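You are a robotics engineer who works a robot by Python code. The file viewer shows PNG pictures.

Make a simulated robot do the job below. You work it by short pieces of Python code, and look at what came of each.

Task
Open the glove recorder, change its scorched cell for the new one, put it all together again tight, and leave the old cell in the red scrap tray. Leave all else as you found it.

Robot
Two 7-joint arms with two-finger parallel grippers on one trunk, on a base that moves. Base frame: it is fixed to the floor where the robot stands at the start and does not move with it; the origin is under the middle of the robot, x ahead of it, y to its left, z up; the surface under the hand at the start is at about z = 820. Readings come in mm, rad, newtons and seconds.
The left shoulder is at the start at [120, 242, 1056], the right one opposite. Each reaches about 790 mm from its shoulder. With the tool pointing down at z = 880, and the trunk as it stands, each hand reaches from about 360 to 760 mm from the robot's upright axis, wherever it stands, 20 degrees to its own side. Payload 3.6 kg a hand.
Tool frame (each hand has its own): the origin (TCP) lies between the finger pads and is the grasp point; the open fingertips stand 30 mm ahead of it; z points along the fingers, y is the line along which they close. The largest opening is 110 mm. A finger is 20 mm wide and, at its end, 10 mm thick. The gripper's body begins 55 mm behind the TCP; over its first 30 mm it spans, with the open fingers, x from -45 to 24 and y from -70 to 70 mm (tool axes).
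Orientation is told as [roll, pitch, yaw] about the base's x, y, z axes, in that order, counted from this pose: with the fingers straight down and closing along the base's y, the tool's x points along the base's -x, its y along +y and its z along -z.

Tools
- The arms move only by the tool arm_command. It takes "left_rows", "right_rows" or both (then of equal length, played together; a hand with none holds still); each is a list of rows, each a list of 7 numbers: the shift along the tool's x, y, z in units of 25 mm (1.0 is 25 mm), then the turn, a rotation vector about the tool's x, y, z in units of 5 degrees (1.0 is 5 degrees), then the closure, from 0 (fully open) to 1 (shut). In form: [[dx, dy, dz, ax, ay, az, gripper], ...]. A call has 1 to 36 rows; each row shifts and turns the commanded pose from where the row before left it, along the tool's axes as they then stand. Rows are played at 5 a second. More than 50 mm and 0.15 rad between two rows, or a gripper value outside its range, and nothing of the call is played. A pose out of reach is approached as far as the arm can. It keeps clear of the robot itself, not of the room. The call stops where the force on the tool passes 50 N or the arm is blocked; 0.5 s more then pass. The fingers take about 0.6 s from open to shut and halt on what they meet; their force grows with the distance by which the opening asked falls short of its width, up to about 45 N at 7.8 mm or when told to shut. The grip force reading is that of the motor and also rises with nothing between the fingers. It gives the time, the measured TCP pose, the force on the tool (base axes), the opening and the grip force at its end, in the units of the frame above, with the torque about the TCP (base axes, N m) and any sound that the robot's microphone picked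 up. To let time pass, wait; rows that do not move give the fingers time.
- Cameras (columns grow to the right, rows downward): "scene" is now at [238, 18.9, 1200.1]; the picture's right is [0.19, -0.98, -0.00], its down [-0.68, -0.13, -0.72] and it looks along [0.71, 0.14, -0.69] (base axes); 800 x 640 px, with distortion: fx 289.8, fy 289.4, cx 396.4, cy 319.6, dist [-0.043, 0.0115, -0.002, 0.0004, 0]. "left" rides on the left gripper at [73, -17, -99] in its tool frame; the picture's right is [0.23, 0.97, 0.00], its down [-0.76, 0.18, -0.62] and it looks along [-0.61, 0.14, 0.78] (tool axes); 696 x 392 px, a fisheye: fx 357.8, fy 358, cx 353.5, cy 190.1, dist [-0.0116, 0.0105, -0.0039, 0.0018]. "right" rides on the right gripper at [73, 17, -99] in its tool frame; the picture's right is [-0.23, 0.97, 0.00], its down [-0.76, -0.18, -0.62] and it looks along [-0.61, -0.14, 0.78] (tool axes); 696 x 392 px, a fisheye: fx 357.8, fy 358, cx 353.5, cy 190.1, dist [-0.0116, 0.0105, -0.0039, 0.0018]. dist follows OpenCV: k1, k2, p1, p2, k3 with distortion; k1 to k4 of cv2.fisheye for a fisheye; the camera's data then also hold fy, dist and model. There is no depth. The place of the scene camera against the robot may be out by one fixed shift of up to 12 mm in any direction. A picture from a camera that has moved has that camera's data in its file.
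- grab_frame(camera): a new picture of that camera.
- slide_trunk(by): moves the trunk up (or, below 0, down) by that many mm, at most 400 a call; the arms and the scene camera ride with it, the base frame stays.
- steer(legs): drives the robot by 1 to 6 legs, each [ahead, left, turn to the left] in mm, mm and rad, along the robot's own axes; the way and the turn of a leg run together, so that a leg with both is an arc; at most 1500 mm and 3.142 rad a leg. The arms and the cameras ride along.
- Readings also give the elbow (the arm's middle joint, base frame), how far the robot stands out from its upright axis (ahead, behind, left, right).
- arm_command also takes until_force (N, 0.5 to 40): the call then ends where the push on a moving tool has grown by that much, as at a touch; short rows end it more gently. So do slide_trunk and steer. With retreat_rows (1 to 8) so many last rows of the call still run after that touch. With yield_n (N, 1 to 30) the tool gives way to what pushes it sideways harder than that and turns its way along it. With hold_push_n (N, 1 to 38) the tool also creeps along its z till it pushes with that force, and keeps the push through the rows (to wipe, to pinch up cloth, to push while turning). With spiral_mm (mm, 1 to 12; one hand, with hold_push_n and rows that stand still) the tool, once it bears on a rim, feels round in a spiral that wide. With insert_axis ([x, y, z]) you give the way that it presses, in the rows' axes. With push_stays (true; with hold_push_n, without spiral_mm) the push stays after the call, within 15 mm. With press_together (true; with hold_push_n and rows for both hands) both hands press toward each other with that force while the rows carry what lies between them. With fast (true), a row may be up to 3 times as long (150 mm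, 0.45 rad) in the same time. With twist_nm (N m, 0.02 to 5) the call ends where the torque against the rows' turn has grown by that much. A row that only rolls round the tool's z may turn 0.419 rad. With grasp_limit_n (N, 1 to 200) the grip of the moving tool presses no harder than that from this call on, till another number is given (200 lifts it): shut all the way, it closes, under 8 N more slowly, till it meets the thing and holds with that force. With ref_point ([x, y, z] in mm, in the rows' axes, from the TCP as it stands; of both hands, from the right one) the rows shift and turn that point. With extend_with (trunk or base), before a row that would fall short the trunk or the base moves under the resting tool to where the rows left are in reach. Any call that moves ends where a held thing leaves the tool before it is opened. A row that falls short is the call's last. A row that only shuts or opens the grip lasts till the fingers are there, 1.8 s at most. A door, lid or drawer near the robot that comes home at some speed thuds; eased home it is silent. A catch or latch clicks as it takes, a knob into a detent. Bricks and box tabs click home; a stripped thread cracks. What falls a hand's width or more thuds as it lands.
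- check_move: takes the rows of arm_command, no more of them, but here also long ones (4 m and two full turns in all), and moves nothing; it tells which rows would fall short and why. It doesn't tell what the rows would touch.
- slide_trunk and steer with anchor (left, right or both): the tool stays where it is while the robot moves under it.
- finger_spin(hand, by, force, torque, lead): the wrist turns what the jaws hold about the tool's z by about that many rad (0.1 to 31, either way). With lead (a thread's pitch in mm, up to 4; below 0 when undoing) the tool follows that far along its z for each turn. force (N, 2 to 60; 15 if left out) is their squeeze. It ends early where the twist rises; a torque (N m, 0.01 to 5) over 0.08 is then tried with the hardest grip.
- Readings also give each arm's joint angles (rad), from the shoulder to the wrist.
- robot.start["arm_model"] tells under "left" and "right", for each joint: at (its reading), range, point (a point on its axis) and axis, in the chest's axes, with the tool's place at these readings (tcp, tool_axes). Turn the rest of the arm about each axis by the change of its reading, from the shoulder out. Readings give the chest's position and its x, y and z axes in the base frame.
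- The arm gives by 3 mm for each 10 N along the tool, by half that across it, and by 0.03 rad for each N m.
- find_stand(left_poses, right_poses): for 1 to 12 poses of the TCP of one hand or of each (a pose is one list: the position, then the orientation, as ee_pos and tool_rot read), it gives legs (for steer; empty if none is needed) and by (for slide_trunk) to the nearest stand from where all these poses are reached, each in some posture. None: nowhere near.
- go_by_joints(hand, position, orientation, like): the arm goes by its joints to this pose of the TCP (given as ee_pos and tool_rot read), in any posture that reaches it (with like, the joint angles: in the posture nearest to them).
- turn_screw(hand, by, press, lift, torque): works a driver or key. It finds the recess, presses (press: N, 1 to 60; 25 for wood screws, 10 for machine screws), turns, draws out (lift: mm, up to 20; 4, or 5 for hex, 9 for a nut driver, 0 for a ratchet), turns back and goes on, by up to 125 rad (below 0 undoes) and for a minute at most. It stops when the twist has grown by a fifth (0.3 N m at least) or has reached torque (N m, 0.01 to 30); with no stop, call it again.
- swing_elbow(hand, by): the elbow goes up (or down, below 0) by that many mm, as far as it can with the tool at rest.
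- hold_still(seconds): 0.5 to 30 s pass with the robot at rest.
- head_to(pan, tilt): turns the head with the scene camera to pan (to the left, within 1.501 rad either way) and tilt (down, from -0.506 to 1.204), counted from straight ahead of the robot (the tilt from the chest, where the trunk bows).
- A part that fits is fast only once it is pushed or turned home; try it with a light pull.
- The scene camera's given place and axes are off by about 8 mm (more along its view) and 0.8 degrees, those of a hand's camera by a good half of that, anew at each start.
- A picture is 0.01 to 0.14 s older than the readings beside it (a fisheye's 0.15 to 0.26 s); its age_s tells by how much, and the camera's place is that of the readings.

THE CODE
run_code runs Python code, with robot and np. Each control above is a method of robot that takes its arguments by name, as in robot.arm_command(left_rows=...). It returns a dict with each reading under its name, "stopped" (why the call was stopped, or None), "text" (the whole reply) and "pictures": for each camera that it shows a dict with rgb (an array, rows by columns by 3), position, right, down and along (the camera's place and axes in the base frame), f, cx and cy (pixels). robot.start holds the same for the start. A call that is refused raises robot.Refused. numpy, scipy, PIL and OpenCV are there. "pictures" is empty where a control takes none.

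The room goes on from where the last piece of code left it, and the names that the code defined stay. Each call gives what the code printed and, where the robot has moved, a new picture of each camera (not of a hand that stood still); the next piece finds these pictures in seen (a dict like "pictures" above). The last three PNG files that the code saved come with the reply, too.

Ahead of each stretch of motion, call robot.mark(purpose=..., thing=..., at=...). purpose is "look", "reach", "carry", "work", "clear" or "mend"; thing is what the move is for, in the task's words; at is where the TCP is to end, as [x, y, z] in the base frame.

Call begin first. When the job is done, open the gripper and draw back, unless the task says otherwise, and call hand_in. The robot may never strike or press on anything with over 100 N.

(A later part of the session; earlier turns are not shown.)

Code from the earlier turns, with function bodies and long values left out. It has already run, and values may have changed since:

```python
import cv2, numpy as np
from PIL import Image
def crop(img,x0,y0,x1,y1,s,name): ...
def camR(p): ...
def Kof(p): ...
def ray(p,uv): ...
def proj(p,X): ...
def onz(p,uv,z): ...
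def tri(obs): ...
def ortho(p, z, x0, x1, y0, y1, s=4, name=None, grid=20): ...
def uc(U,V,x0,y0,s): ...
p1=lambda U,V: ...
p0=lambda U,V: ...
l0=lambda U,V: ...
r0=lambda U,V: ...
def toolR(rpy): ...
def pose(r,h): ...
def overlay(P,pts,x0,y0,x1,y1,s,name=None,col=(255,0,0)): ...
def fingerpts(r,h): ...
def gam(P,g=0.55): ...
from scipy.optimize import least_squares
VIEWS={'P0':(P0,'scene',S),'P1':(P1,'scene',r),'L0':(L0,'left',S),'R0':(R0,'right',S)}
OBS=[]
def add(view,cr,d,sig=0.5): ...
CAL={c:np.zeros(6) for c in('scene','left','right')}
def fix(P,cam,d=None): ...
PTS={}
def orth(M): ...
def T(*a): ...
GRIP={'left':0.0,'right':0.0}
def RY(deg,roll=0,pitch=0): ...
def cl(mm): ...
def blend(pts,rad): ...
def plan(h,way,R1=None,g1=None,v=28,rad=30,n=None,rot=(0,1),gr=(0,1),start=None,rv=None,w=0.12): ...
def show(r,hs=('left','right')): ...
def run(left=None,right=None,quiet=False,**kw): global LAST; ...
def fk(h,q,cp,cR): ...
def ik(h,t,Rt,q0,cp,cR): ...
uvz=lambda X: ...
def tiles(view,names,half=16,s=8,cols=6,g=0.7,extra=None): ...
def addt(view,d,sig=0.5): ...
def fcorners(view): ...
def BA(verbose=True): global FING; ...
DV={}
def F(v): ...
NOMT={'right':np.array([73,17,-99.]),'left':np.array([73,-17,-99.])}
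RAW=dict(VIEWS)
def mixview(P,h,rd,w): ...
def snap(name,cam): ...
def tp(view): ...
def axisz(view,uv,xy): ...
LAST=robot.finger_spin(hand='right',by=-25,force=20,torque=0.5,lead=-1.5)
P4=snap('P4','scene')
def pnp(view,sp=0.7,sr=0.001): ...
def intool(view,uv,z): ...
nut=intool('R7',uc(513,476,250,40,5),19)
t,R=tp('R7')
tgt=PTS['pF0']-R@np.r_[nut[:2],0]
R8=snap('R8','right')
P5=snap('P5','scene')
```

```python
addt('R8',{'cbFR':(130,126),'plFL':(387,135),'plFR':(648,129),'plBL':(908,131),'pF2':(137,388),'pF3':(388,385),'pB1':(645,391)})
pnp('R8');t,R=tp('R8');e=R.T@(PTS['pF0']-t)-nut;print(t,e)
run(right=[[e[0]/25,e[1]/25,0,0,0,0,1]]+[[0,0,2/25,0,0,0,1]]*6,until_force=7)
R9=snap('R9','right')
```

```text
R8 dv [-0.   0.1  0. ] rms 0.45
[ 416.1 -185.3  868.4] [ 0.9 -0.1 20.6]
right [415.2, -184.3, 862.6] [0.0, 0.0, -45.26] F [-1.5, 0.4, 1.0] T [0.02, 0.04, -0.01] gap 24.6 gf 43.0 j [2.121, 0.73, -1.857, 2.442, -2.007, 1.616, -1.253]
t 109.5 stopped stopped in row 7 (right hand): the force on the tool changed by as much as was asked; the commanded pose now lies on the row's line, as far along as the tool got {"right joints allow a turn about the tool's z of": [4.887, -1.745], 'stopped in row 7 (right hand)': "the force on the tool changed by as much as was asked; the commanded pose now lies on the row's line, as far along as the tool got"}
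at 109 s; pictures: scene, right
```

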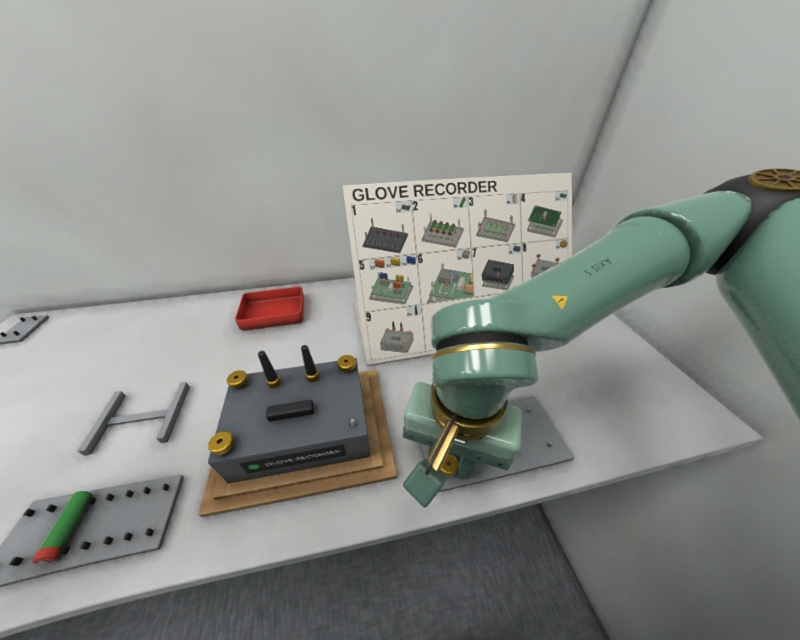

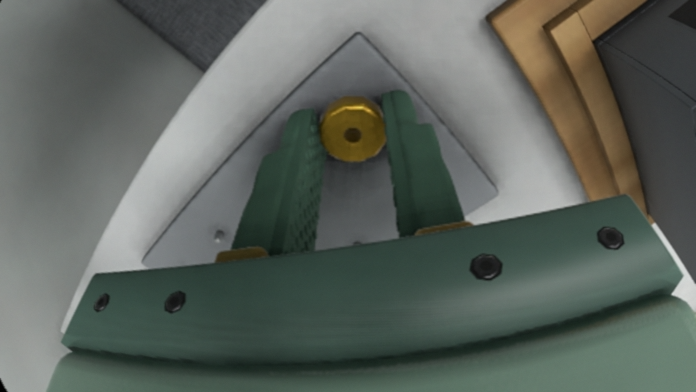

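```python
from scipy import ndimage as ndi
def hole(P,uv,half=16):
    u,v=int(round(uv[0])),int(round(uv[1]));w=P['rgb'][v-half:v+half+1,u-half:u+half+1].astype(np.float32)
    s=4;W=cv2.resize(w,None,fx=s,fy=s,interpolation=cv2.INTER_CUBIC);c=(W[...,0]+W[...,1])/2-0.3*W[...,2]
    c=cv2.GaussianBlur(c,(0,0),2)
    yy,xx=np.mgrid[:c.shape[0],:c.shape[1]];rr=np.hypot(xx-c.shape[1]/2,yy-c.shape[0]/2)/s
    face=np.median(c[(rr>half-4)&(rr<half)]);dark=np.percentile(c[rr<half-4],8)
    m=c<(face+dark)/2+0.1*(face-dark);lab,n=ndi.label(m)
    best=max(range(1,n+1),key=lambda i:((lab==i)&(rr<half-6)).sum())
    cs,_=cv2.findContours((lab==best).astype(np.uint8),cv2.RETR_EXTERNAL,cv2.CHAIN_APPROX_NONE)
    hull=cv2.convexHull(max(cs,key=len));M=cv2.moments(hull)
    return np.array(uc(M['m10']/M['m00'],M['m01']/M['m00'],u-half,v-half,s)),2*np.sqrt(M['m00']/np.pi)/s
for v in('R3','R4','R5','R6','R7','R8','R9'):
    uv,d=hole(VIEWS[v][0],(353,135));print(v,uv,round(d,1),intool(v,uv,19))
def still(h,n=1): return [[0,0,0,0,0,0,GRIP[h]]]*n
def to_nut(k,start_xy,zhi,via=[]):
    t,R=pose(LAST,'right');t[:2]=start_xy
    robot.mark(purpose="clear", thing="nut on its peg", at=[t[0],t[1],t[2]+20])
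    run(right=[[0,0,0,0,0,0,cl(38)]],quiet=True)
    N=PTS[k];robot.mark(purpose="reach", thing=NAME[k]+" of the glove recorder", at=[N[0],N[1],927.7])
    rows=plan('right',[[t[0],t[1],zhi]]+via+[[N[0],N[1],zhi],[N[0],N[1],927.7]],RY(-100),start=(t,R),rad=[45]+[30]*len(via)+[22],rot=(0.1,0.85))
    c=robot.check_move(right_rows=rows)['text'];print(c);assert 'every' in c
    run(right=rows+[[0,0,0,0,0,0,cl(38)]])
NAME={'FR':'front right nut','FL':'front left nut','BR':'back right nut','BL':'back left nut'}
to_nut('BR',PTS['pF0'][:2],970)
R10=snap('R10','right');uv,d=hole(R10,(353,135));print(uv,d,intool('R10',uv,19))
```

```text
R3 [353.4 134.4] 16.7 [ 0.6  0.7 19. ]
R4 [351.5 134.5] 16.4 [ 0.7  0.  19. ]
R5 [353.3 135.1] 16.3 [ 0.3  0.6 19. ]
R6 [352.3 134.6] 15.9 [ 0.6  0.3 19. ]
R7 [352.3 134.7] 16.1 [ 0.6  0.3 19. ]
R8 [352.3 134.6] 16.2 [ 0.6  0.3 19. ]
R9 [352.3 134.6] 16.3 [ 0.6  0.3 19. ]
every row is in reach
right [579.3, -114.4, 926.1] [0.0, -0.29, -99.81] F [-0.5, 0.4, -0.2] T [0.01, 0.02, -0.01] gap 37.8 gf 0.0 j [2.147, 0.367, -1.747, 1.691, -1.864, 1.78, -0.764]
t 113.3 stopped None {"right joints allow a turn about the tool's z of": [4.189, -2.269]}
[351.9 133. ] 16.869174201729876 [ 1.3  0.3 19. ]
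at 113 s; pictures: scene, right
```

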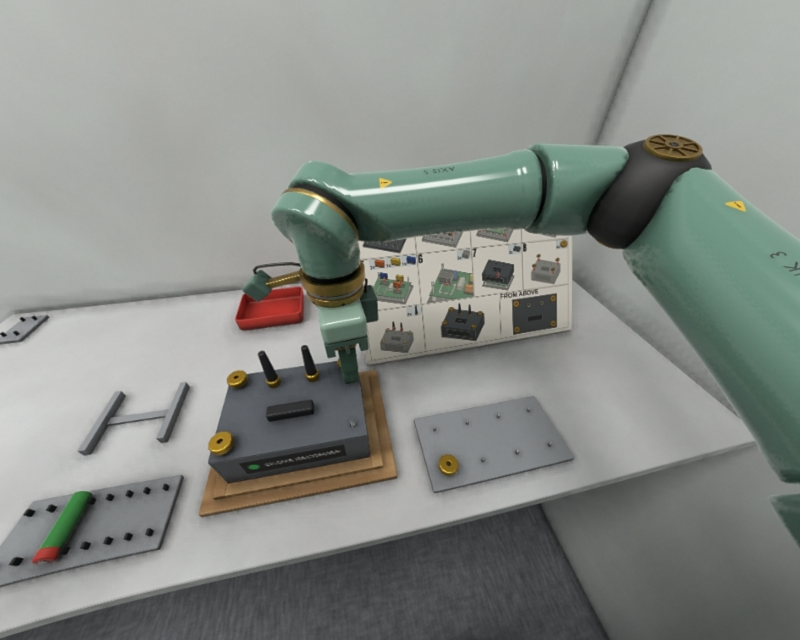

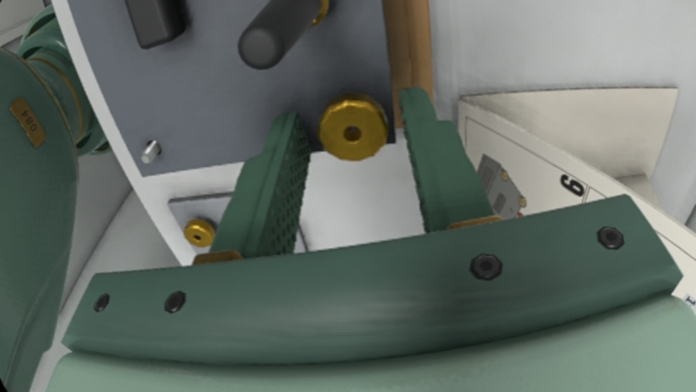

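```python
def center_and_undo(k,view):
    global LAST
    t,R=tp(view);zz=t[2]-PTS[k][2];uv,d=hole(VIEWS[view][0],(353,135));e=intool(view,uv,zz)-[0.3,0.2,19];print('tool',t,'corr',e)
    assert np.linalg.norm(e)<5
    robot.mark(purpose="work", thing=NAME[k]+" of the glove recorder (undo)", at=[PTS[k][0],PTS[k][1],937])
    run(right=[[*(e/25),0,0,0,cl(31)]],quiet=True)
    LAST=robot.finger_spin(hand='right',by=-28,force=20,torque=0.5,lead=-1.5);GRIP['right']=1.0
    show(LAST,['right']);print(LAST['right_elbow'])
center_and_undo('BR','R10')
R11=snap('R11','right');uv,d=hole(R11,(353,135));print(uv,d,intool('R11',uv,19))
```

```text
tool [ 578.6 -113.6  926. ] corr [ 1.9  0.3 -1.6]
right [578.7, -113.2, 931.5] [0.29, -0.52, 9.97] F [0.6, -0.3, 0.5] T [0.05, -0.01, -0.03] gap 39.4 gf 0.1 j [2.258, 0.347, -1.874, 1.693, -1.705, 1.637, -2.651]
t 184.6 stopped None {'left_mean force': [0.05, 0.08, -0.01], 'right_mean force': [0.27, -0.37, -0.07], 'fingers rolled': -17.628, 'strokes': 7}
[434.5, -359.3, 1165.1]
[352.1 136.1] 16.458484533589534 [ 0.   0.1 19. ]
at 185 s; pictures: scene, right
```

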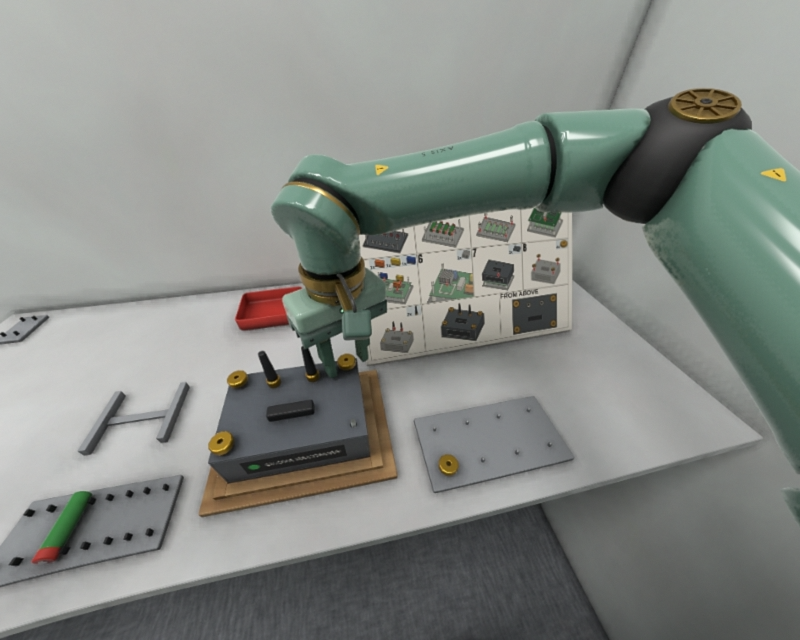

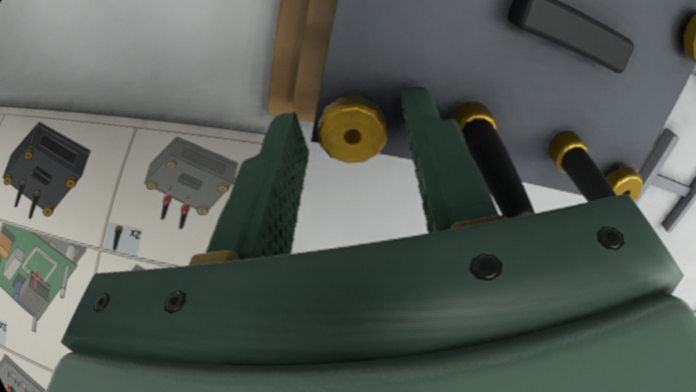

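```python
LAST=robot.finger_spin(hand='right',by=-12,force=20,torque=0.5,lead=-1.5);GRIP['right']=1.0
show(LAST,['right']);print(LAST['right_elbow'])
R11=snap('R11','right');uv,d=hole(R11,(353,135));print(uv,d,intool('R11',uv,19))
```

```text
right [578.5, -111.5, 937.0] [0.23, -0.23, 9.91] F [-0.9, 1.2, 0.2] T [0.01, 0.05, 0.02] gap 23.3 gf 17.0 j [2.269, 0.346, -1.871, 1.686, -1.698, 1.651, -2.665]
t 200.6 stopped it has come off its thread and is still held {'fingers rolled': -3.142, 'strokes': 2}
[435.0, -363.0, 1171.0]
[351.9 136.4] 16.20265653002869 [-0.1 -0.  19. ]
at 201 s; pictures: scene, right
```

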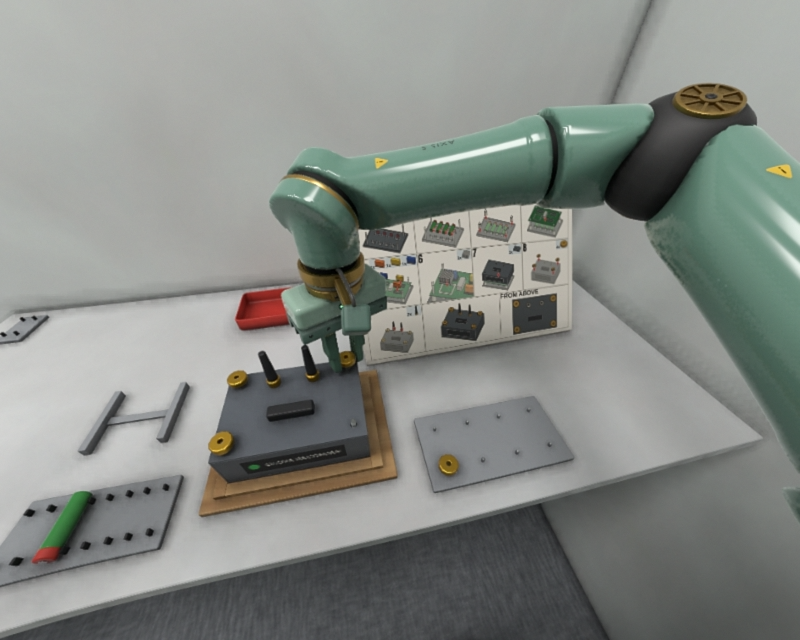

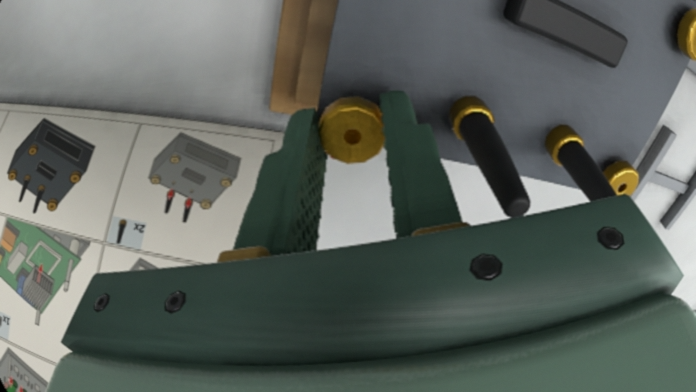

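```python
def patch(P,X,rad,s=5):
    g=np.arange(-rad,rad+1e-6,1/s);A,B=np.meshgrid(g,g,indexing='ij')
    uv=proj(P,np.c_[X[0]+A.ravel(),X[1]+B.ravel(),np.full(A.size,X[2])]).astype(np.float32).reshape(A.shape+(2,))
    ok=uv[...,0].min()>1 and uv[...,1].min()>1 and uv[...,0].max()<P['rgb'].shape[1]-2 and uv[...,1].max()<P['rgb'].shape[0]-2
    return cv2.remap(P['rgb'],uv[...,0],uv[...,1],cv2.INTER_CUBIC).astype(np.float32),ok
def klass(k): return 'peg' if k[0]=='p' and k[1] in 'FB' else k
def auto(view,names,rad=6,search=3,thr=0.75,addobs=True,cam=None):
    P=F(view);out={}
    OBS[:]=[o for o in OBS if not(o[0]==view and o[1] in names)]
    for k in names:
        X=PTS[k];big,ok=patch(P,X,rad+search)
        if not ok: continue
        dv=(P['position']-X);dv/=np.linalg.norm(dv);c=[]
        for o in MANUAL:
            if o[0]!=view and o[1] in PTS and klass(o[1])==klass(k) and VIEWS[o[0]][1]!='scene':
                Q=F(o[0]);d=Q['position']-PTS[o[1]];L=np.linalg.norm(d);c.append((np.arccos(np.clip(d@dv/L,-1,1))+L/2000,o))
        c.sort(key=lambda a:a[0]);res=[]
        for sc_,o in c[:3]:
            Q=F(o[0]);Xr=onz(Q,o[2],PTS[o[1]][2])[0];tm,ok=patch(Q,Xr,rad)
            if not ok: continue
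            m=cv2.matchTemplate(big,tm,cv2.TM_CCOEFF_NORMED);i,j=np.unravel_index(m.argmax(),m.shape)
            if 0<i<m.shape[0]-1 and 0<j<m.shape[1]-1: res.append((m[i,j],(i/5-search,j/5-search)))
        if res:
            sc_,d=max(res)
            if sc_>thr:
                out[k]=(round(float(sc_),2),np.round(d,1).tolist())
                if addobs: OBS.append((view,k,tuple(proj(P,X+[d[0],d[1],0])[0]),0.5))
    print(view,out)
MANUAL=list(OBS)
PEGS=['pF0','pF1','pF2','pF3','pB0','pB1','pB2','pB3'];USED={'FR':'pF0'}
def carry_to_peg(k,pg,view,zhi=970,via=[]):
    robot.mark(purpose="carry", thing=NAME[k]+" to a peg of the parking plate", at=[*PTS[pg][:2],862])
    t,R=pose(LAST,'right');t[:2]=PTS[k][:2]
    rows=plan('right',[[t[0],t[1],zhi]]+via+[[*PTS[pg][:2],950],[*PTS[pg][:2],895]],RY(-45),start=(t,R),rad=[18]+[30]*len(via)+[40],rot=(0.1,0.9))
    c=robot.check_move(right_rows=rows)['text'];assert 'every' in c,c
    run(right=rows+still('right',2));print(LAST['right_elbow'],uvz(LAST['right_elbow']))
    snap(view,'right')
    auto(view,[p for p in PEGS if p not in USED.values()]+['plFL','plFR','plBL']);pnp(view)
    Image.fromarray(tiles(view,['plFL','plFR','plBL']+PEGS,cols=6,s=6)).save('a.png')
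    t,R=tp(view);print(t,R.T@(PTS[pg]-t))
carry_to_peg('BR','pB0','R12')
```

```text
right [469.9, -199.6, 896.0] [0.23, -0.06, -44.92] F [0.4, -0.1, 0.1] T [0.02, 0.01, -0.01] gap 22.8 gf 43.1 j [2.244, 0.742, -1.89, 2.25, -1.864, 1.618, -1.497]
t 203.7 stopped None {'left_mean force': [0.01, -0.33, 0.25], 'right_mean force': [-0.01, -0.08, -0.65], "right joints allow a turn about the tool's z of": [5.061, -1.396]}
[376.1, -468.1, 1147.7] [[ 481.3 -359.  1147.7]]
R12 {'pF1': (0.94, [0.0, 0.0]), 'pF2': (0.95, [0.0, -0.2]), 'pF3': (0.96, [0.2, 0.4]), 'pB2': (0.97, [0.0, -0.6]), 'pB3': (0.97, [0.0, -0.4]), 'plFR': (0.99, [0.0, -1.2]), 'plBL': (0.96, [2.0, 0.6])}
R12 dv [-0.4 -0.4  0.7] rms 1.2
[ 469.4 -199.8  894.7] [ 0.9  0.6 65.8]
at 204 s; pictures: scene, right, a.png
```

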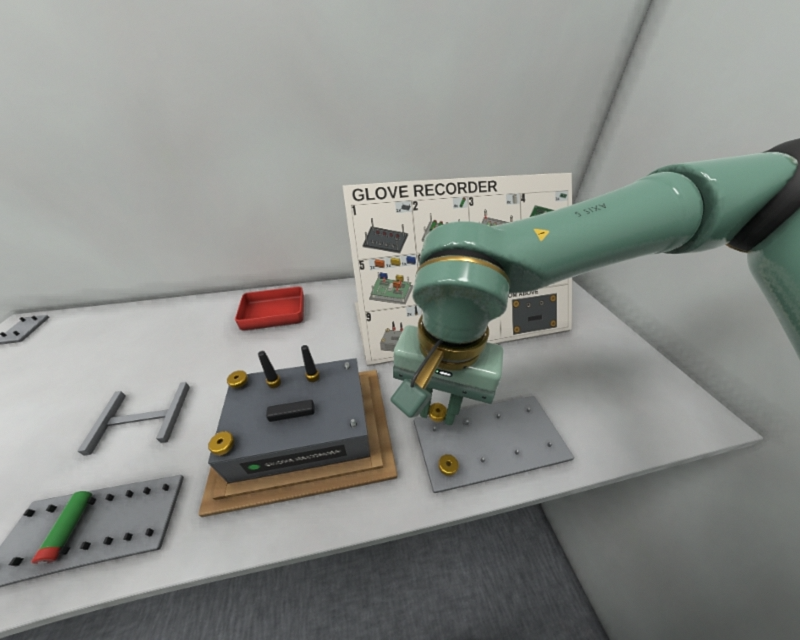

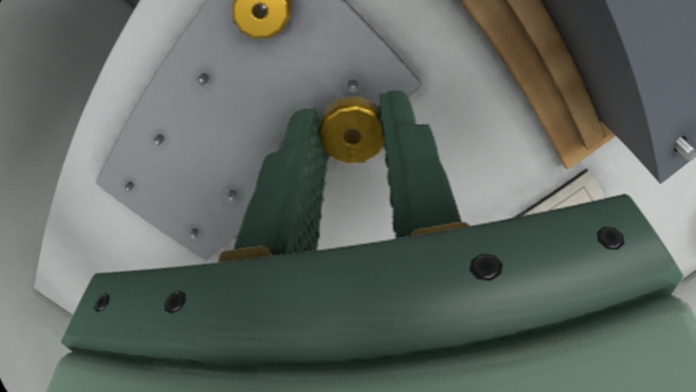

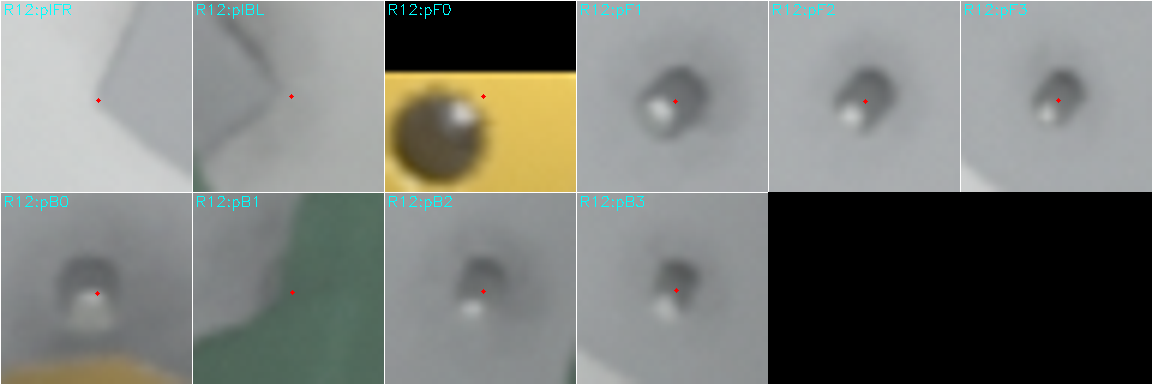

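```python
OBS[:]=[o for o in OBS if not(o[0]=='R12' and o[1] in('plBL','plFR'))]
addt('R12',{'pB0':(90,293),'plBL':(279,90)});pnp('R12')
def lower_on_peg(pg,view):
    uv,d=hole(VIEWS[view][0],(353,135));nut=intool(view,uv,19)
    t,R=tp(view);e=R.T@(PTS[pg]-t)-nut;print('tool',t,'nut',nut,'corr',e)
    tgt=PTS[pg]-R@np.r_[nut[:2],0]
    run(right=plan('right',[[*tgt[:2],874]],RY(-45),start=(t,R),v=12),quiet=True)
    run(right=[[0,0,2.5/25,0,0,0,1]]*7,until_force=8)
lower_on_peg('pB0','R12')
```

```text
R12 dv [ 0.2  0.  -0.2] rms 0.48
tool [ 469.7 -199.3  895.6] nut [ 0.   0.1 19. ] corr [ 0.7 -0.1 47.7]
right [470.5, -198.2, 861.0] [-0.34, -0.17, -44.86] F [-1.9, 0.4, 1.4] T [0.03, 0.05, -0.03] gap 22.8 gf 43.1 j [2.169, 0.723, -1.936, 2.25, -1.943, 1.564, -1.447]
t 206.8 stopped stopped in row 7 (right hand): the force on the tool changed by as much as was asked; the commanded pose now lies on the row's line, as far along as the tool got {"right joints allow a turn about the tool's z of": [5.061, -1.571], 'stopped in row 7 (right hand)': "the force on the tool changed by as much as was asked; the commanded pose now lies on the row's line, as far along as the tool got"}
at 207 s; pictures: scene, right
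```

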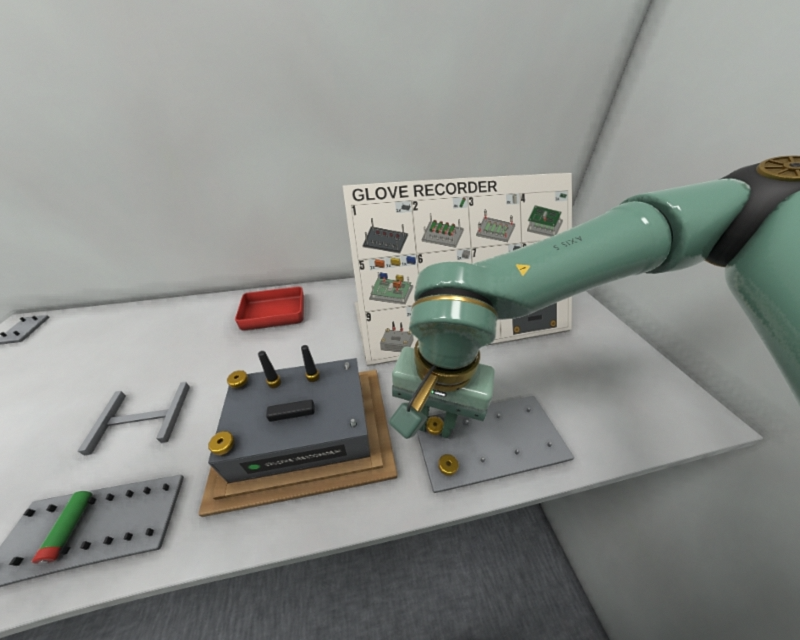

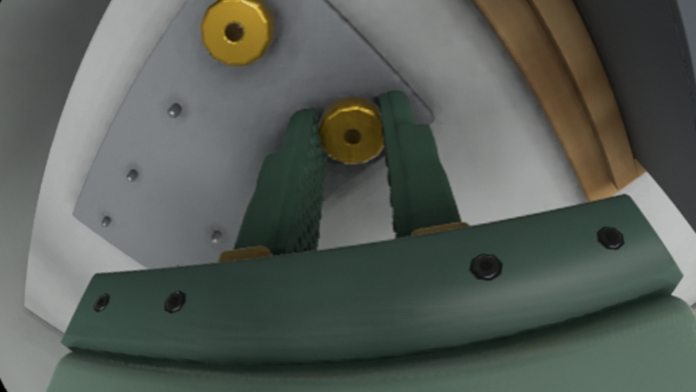

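```python
USED['BR']='pB0'
to_nut('FL',PTS['pB0'][:2],965)
R13=snap('R13','right');uv,d=hole(R13,(353,135));print(uv,d,intool('R13',uv,19))
```

```text
every row is in reach
right [526.9, 53.1, 928.5] [0.11, 0.17, -100.21] F [0.2, 0.4, -0.4] T [0.02, -0.01, -0.04] gap 38.2 gf 0.0 j [2.171, -0.093, -1.707, 1.492, -1.773, 1.723, -0.48]
t 211.2 stopped None {"right joints allow a turn about the tool's z of": [3.84, -2.443]}
[351.9 134.7] 16.48264201691784 [ 0.6  0.1 19. ]
at 211 s; pictures: scene, right
```

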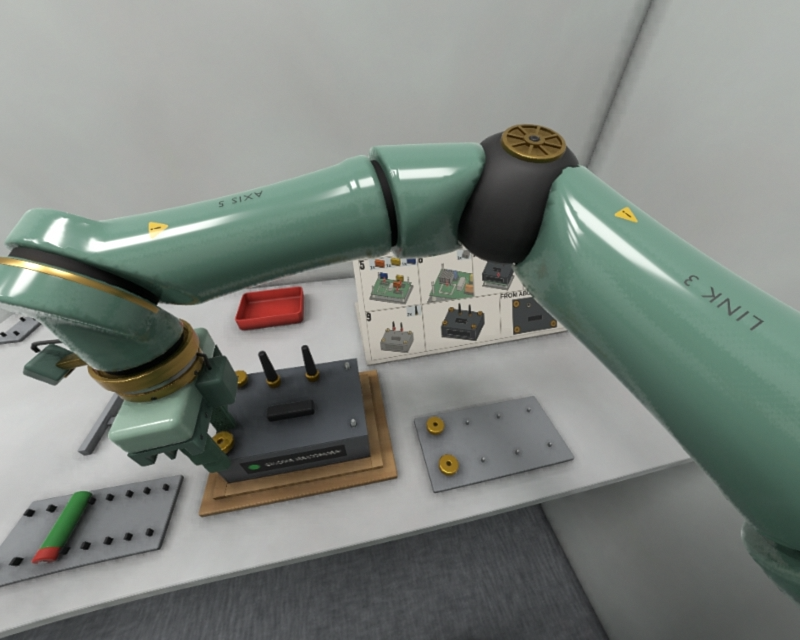

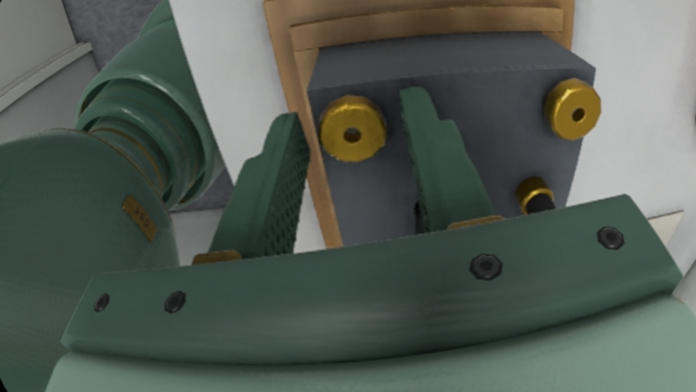

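```python
def undo(k):
    global LAST
    robot.mark(purpose="work", thing=NAME[k]+" of the glove recorder (undo)", at=[PTS[k][0],PTS[k][1],937])
    tot=0
    for by in (-28,-12):
        LAST=robot.finger_spin(hand='right',by=by,force=20,torque=0.5,lead=-1.5);GRIP['right']=1.0
        show(LAST,['right']);tot+=LAST['fingers rolled']
        if LAST['stopped'] or tot<-22: break
    print('total',tot)
undo('FL')
R14=snap('R14','right');uv,d=hole(R14,(353,135));print(uv,d,intool('R14',uv,19))
```

```text
right [526.8, 52.4, 933.0] [-0.06, 0.92, 19.71] F [0.1, -0.9, 0.1] T [-0.03, -0.01, 0.0] gap 39.5 gf 0.1 j [2.272, -0.12, -1.812, 1.464, -1.588, 1.623, -2.592]
t 283.1 stopped None {'left_mean force': [0.28, -0.04, 0.03], 'right_mean force': [0.23, 0.2, -0.16], 'fingers rolled': -17.802, 'strokes': 7}
right [527.8, 54.0, 938.4] [0.06, 0.86, 19.71] F [0.2, 0.5, -1.1] T [0.0, 0.01, -0.04] gap 23.5 gf 17.4 j [2.283, -0.119, -1.806, 1.457, -1.581, 1.632, -2.601]
t 299.7 stopped it has come off its thread and is still held {'fingers rolled': -3.142, 'strokes': 2}
total -20.944
[351.8 134.2] 16.174391416906634 [ 0.8  0.2 19. ]
at 300 s; pictures: scene, right
```

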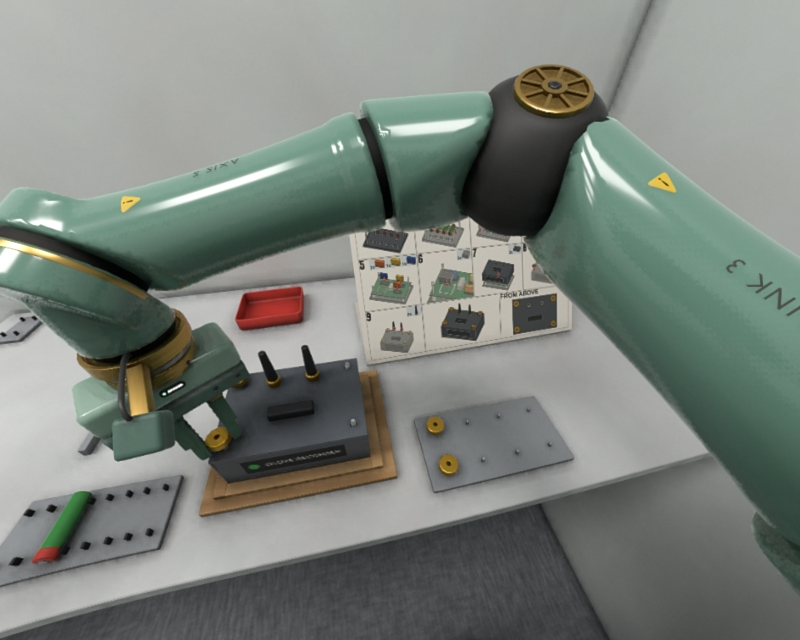

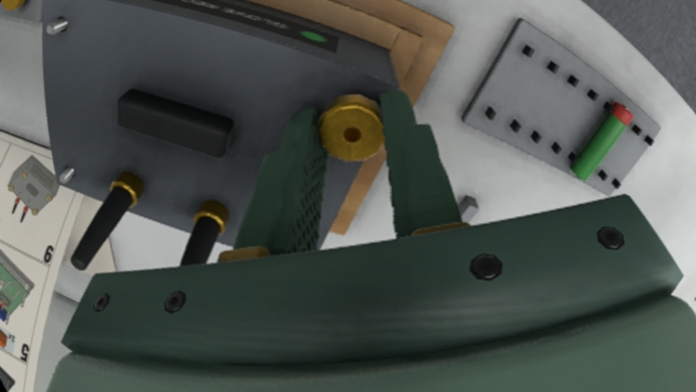

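```python
def carry_to_peg(k,pg,view,zhi=970,via=[]):
    robot.mark(purpose="carry", thing=NAME[k]+" to a peg of the parking plate", at=[*PTS[pg][:2],862])
    t,R=pose(LAST,'right');t[:2]=PTS[k][:2]
    rows=plan('right',[[t[0],t[1],zhi]]+via+[[*PTS[pg][:2],955],[*PTS[pg][:2],895]],RY(-45),start=(t,R),rad=[18]+[30]*len(via)+[40],rot=(0.1,0.9))
    c=robot.check_move(right_rows=rows)['text'];assert 'every' in c,c
    run(right=rows+still('right',2));print(LAST['right_elbow'],uvz(LAST['right_elbow']))
    snap(view,'right')
    auto(view,[p for p in PEGS if p not in USED.values()],rad=5);pnp(view)
    Image.fromarray(tiles(view,['plFL','plFR','plBL']+PEGS,cols=6,s=6)).save('a.png')
    t,R=tp(view);print(t,R.T@(PTS[pg]-t))
MANUAL+= [o for o in OBS if o[0]=='R12' and o[1]=='pB0']
carry_to_peg('FL','pB1','R15')
```

```text
right [458.7, -248.2, 896.3] [-0.11, -0.11, -44.92] F [0.3, 0.3, -0.1] T [0.0, 0.02, -0.01] gap 22.9 gf 43.0 j [2.377, 0.888, -2.039, 2.313, -1.833, 1.58, -1.602]
t 303.6 stopped None {'left_mean force': [-0.18, -0.16, -0.2], 'right_mean force': [0.03, -0.12, -0.25], "right joints allow a turn about the tool's z of": [4.712, -1.396]}
[334.4, -499.1, 1151.4] [[ 448.7 -399.5 1151.4]]
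R15 {'pF2': (0.94, [-0.2, -0.4]), 'pF3': (0.94, [-0.4, -1.2]), 'pB1': (0.92, [0.0, -0.4]), 'pB3': (0.93, [-0.2, -0.6])}
R15 dv [ 0.2 -0.4  0.3] rms 0.38
[ 458.2 -246.8  895.3] [ 1.2 -1.2 66.5]
at 304 s; pictures: scene, right, a.png
```

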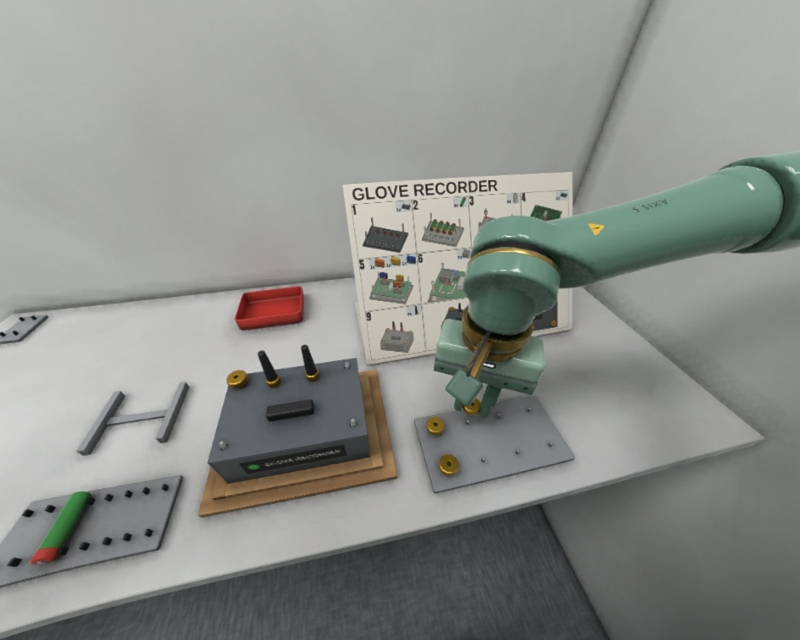

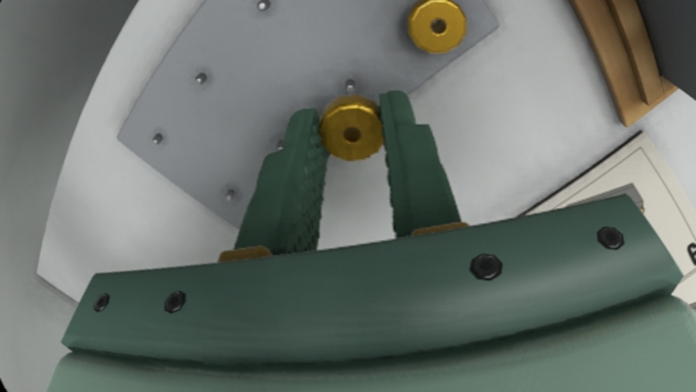

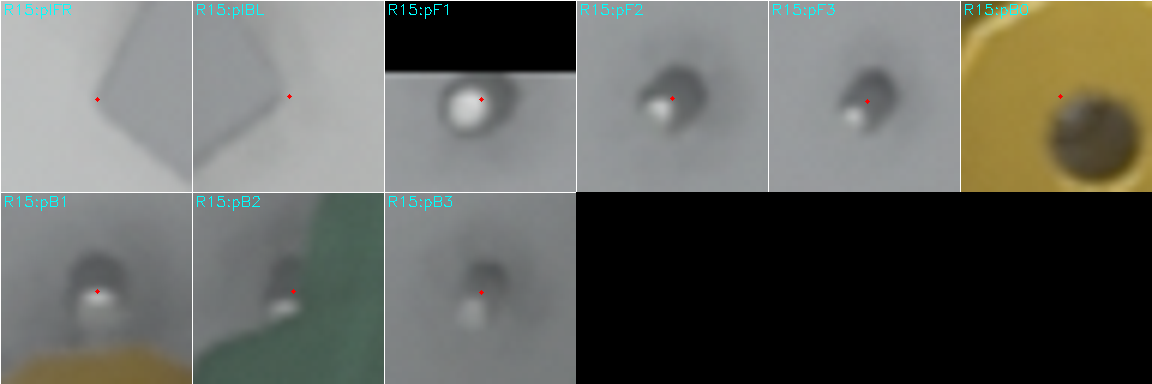

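```python
lower_on_peg('pB1','R15')
if LAST['right_ee_pos'][2]<864.5:
    USED['FL']='pB1'
    to_nut('BL',PTS['pB1'][:2],972,via=[[545,20,972]])
    R16=snap('R16','right');uv,d=hole(R16,(353,135));print(uv,d,intool('R16',uv,19),tp('R16')[0])
```

```text
tool [ 458.2 -246.8  895.3] nut [ 0.9  0.2 19. ] corr [ 0.3 -1.4 47.5]
right [456.3, -247.4, 861.0] [-0.06, -0.23, -44.86] F [1.7, 0.9, 1.7] T [0.03, -0.04, -0.01] gap 22.9 gf 43.3 j [2.295, 0.89, -2.077, 2.328, -1.923, 1.515, -1.543]
t 306.5 stopped stopped in row 7 (right hand): the force on the tool changed by as much as was asked; the commanded pose now lies on the row's line, as far along as the tool got {"right joints allow a turn about the tool's z of": [5.236, -1.396], 'stopped in row 7 (right hand)': "the force on the tool changed by as much as was asked; the commanded pose now lies on the row's line, as far along as the tool got"}
every row is in reach
right [616.5, 27.2, 926.2] [-0.23, 0.06, -100.04] F [0.7, 0.5, 0.5] T [-0.04, 0.02, 0.01] gap 38.2 gf 0.0 j [2.182, -0.141, -1.864, 1.126, -1.644, 1.705, -0.829]
t 311.6 stopped None {"right joints allow a turn about the tool's z of": [3.84, -2.094]}
[349.8 129.5] 16.604100402338446 [ 2.9 -0.1 19. ] [617.   27.7 926.8]
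at 312 s; pictures: scene, right
```

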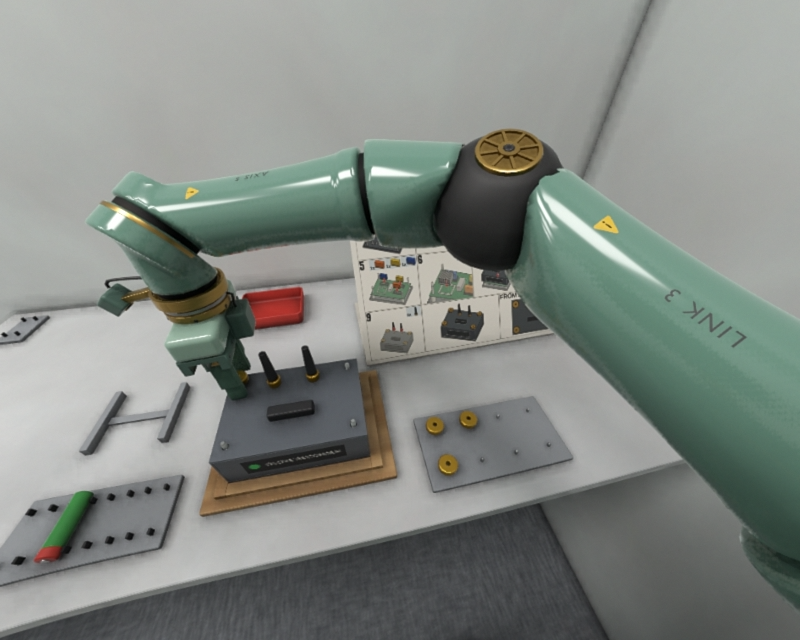

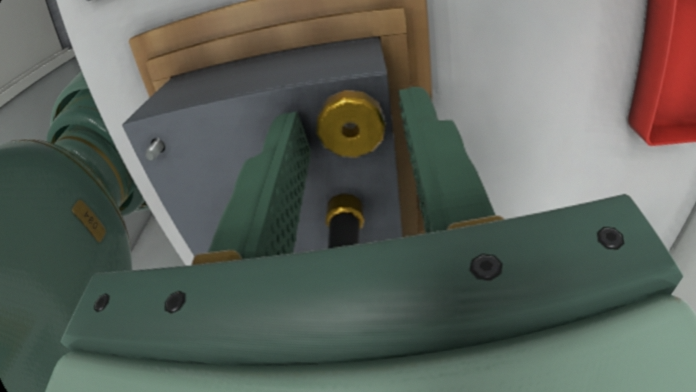

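```python
def center(k,view):
    t,R=tp(view);zz=t[2]-PTS[k][2];uv,d=hole(VIEWS[view][0],(352,133));e=intool(view,uv,zz)-[0.3,0.2,19];print('tool',t,'corr',e)
    assert np.linalg.norm(e)<5
    run(right=[[*(e/25),0,0,0,cl(31)]],quiet=True)
center('BL','R16');undo('BL')
R17=snap('R17','right');uv,d=hole(R17,(353,135));print(uv,d,intool('R17',uv,19))
print(LAST['robot x, y, heading'],LAST['chest position'])
```

```text
tool [617.   27.7 926.8] corr [ 3.1 -0.2 -0.9]
right [618.0, 29.7, 932.9] [-0.11, 0.69, -0.57] F [-0.1, 0.0, 0.4] T [0.04, -0.02, -0.02] gap 39.5 gf 0.1 j [2.211, -0.164, -1.901, 1.094, -1.585, 1.705, -2.594]
t 382.0 stopped None {'left_mean force': [-0.12, 0.15, -0.18], 'right_mean force': [0.18, -0.15, -0.16], 'fingers rolled': -17.453, 'strokes': 7}
right [616.6, 28.8, 938.5] [-0.06, 0.74, -0.86] F [1.7, 2.2, -1.3] T [0.08, -0.08, 0.01] gap 23.3 gf 17.4 j [2.222, -0.161, -1.895, 1.096, -1.581, 1.716, -2.597]
t 398.4 stopped it has come off its thread and is still held {'fingers rolled': -3.142, 'strokes': 2}
total -20.595
[351.9 132.9] 16.05092097451126 [ 1.3  0.3 19. ]
[71.0, -0.5, -0.097] [167.8, -13.9, 1063.4]
at 398 s; pictures: scene, right
```

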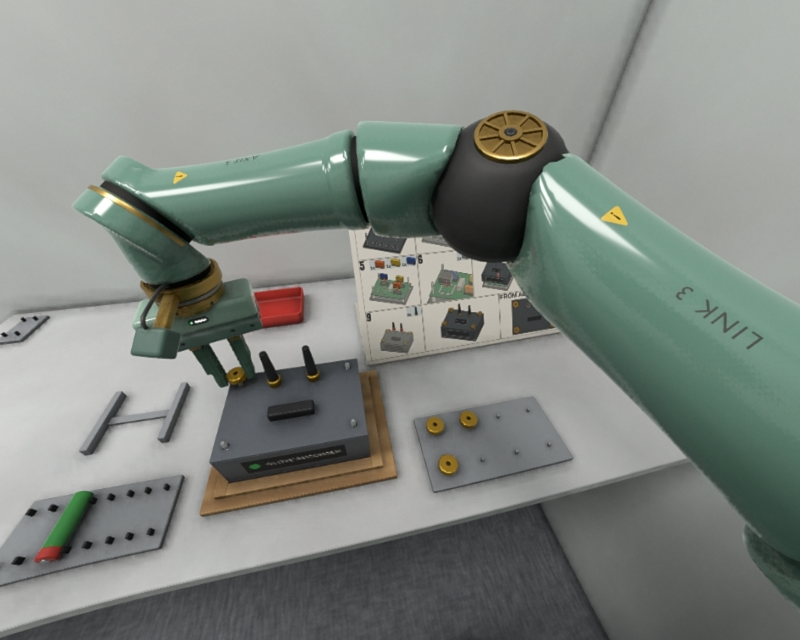

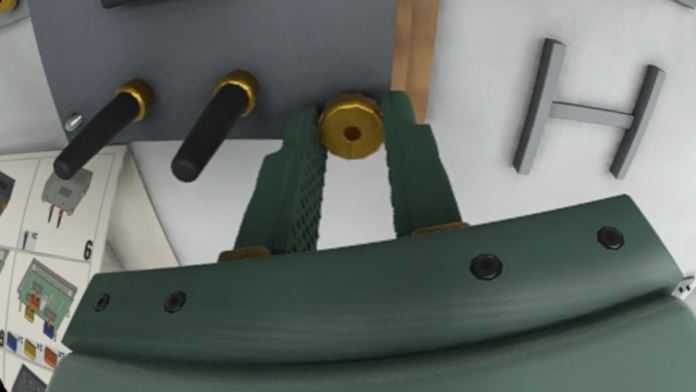

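```python
carry_to_peg('BL','pF1','R18',zhi=975,via=[[545,28,975]])
```

```text
right [402.9, -234.1, 896.6] [-0.11, 0.06, -44.75] F [0.5, 0.3, -0.3] T [-0.02, -0.02, -0.01] gap 22.9 gf 43.1 j [2.361, 0.918, -2.0, 2.506, -1.862, 1.58, -1.428]
t 402.7 stopped None {'left_mean force': [0.02, -0.16, -0.19], 'right_mean force': [-0.03, 0.33, -0.62], "right joints allow a turn about the tool's z of": [4.538, -1.571]}
[328.5, -502.9, 1151.9] [[ 444.  -404.6 1151.9]]
R18 {'pF1': (0.93, [-0.2, 0.6]), 'pF3': (0.97, [-0.2, 0.8]), 'pB2': (0.96, [-0.4, 0.8])}
R18 dv [-0.1  0.6  0. ] rms 0.09
[ 403.3 -234.1  896.1] [ 1.6  0.7 67.3]
at 403 s; pictures: scene, right, a.png
```

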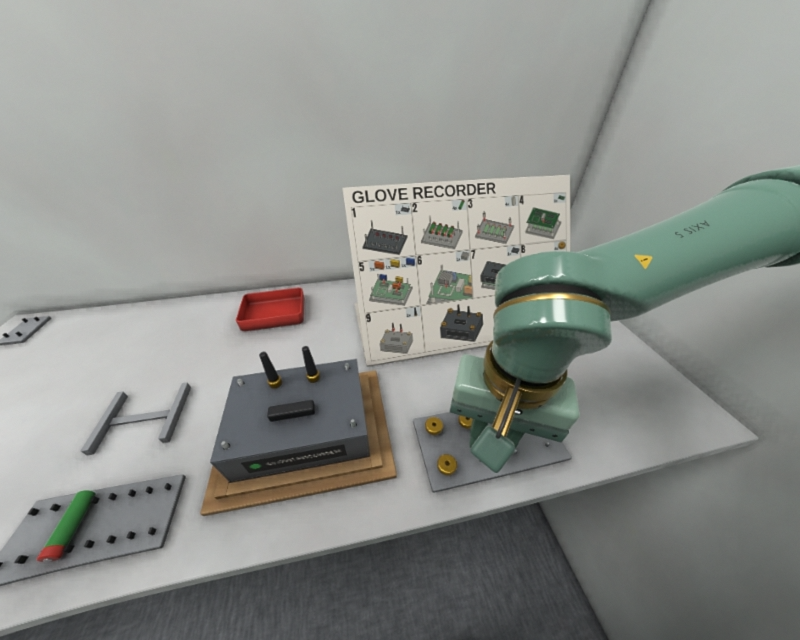

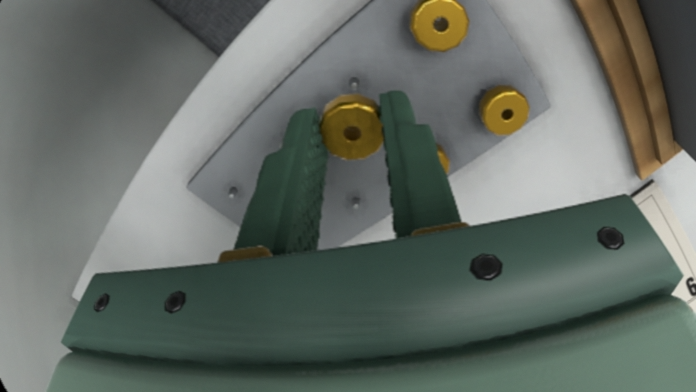

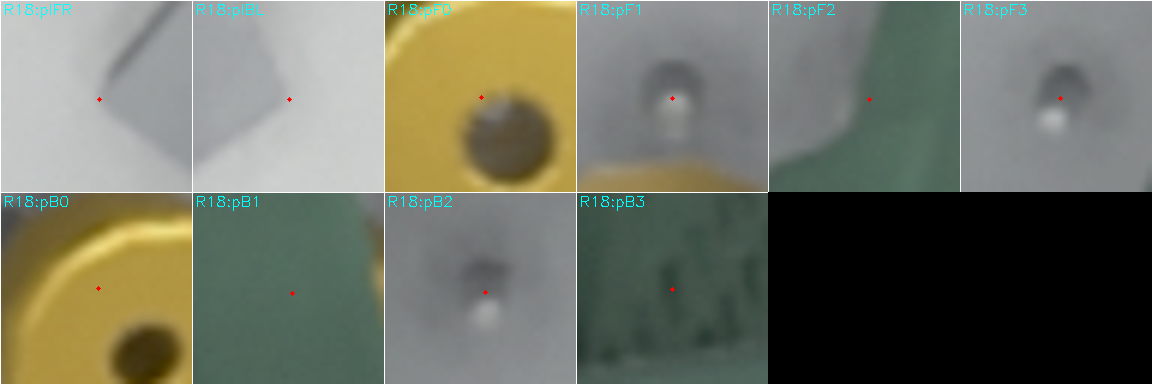

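```python
lower_on_peg('pF1','R18')
R19=snap('R19','right');P6=snap('P6','scene')
ims=[]
for v in('R2','R14','R10','L1'):
    ims.append(ortho(gam(F(v),0.6),907,505,575,-70,10,s=8,grid=10))
Image.fromarray(np.vstack([np.hstack(ims[:2]),np.hstack(ims[2:])])).save('a.png')
crop(P6['rgb'],410,190,575,250,8,'b.png')
```

```text
tool [ 403.3 -234.1  896.1] nut [ 1.3  0.3 19. ] corr [ 0.2  0.4 48.3]
right [403.0, -232.0, 862.6] [-0.11, 0.06, -44.75] F [-1.5, -0.2, 2.0] T [-0.02, 0.04, -0.02] gap 22.9 gf 42.8 j [2.269, 0.899, -2.053, 2.506, -1.976, 1.524, -1.365]
t 405.7 stopped stopped in row 7 (right hand): the force on the tool changed by as much as was asked; the commanded pose now lies on the row's line, as far along as the tool got {"right joints allow a turn about the tool's z of": [5.061, -1.745], 'stopped in row 7 (right hand)': "the force on the tool changed by as much as was asked; the commanded pose now lies on the row's line, as far along as the tool got"}
at 406 s; pictures: scene, right, a.png, b.png
```

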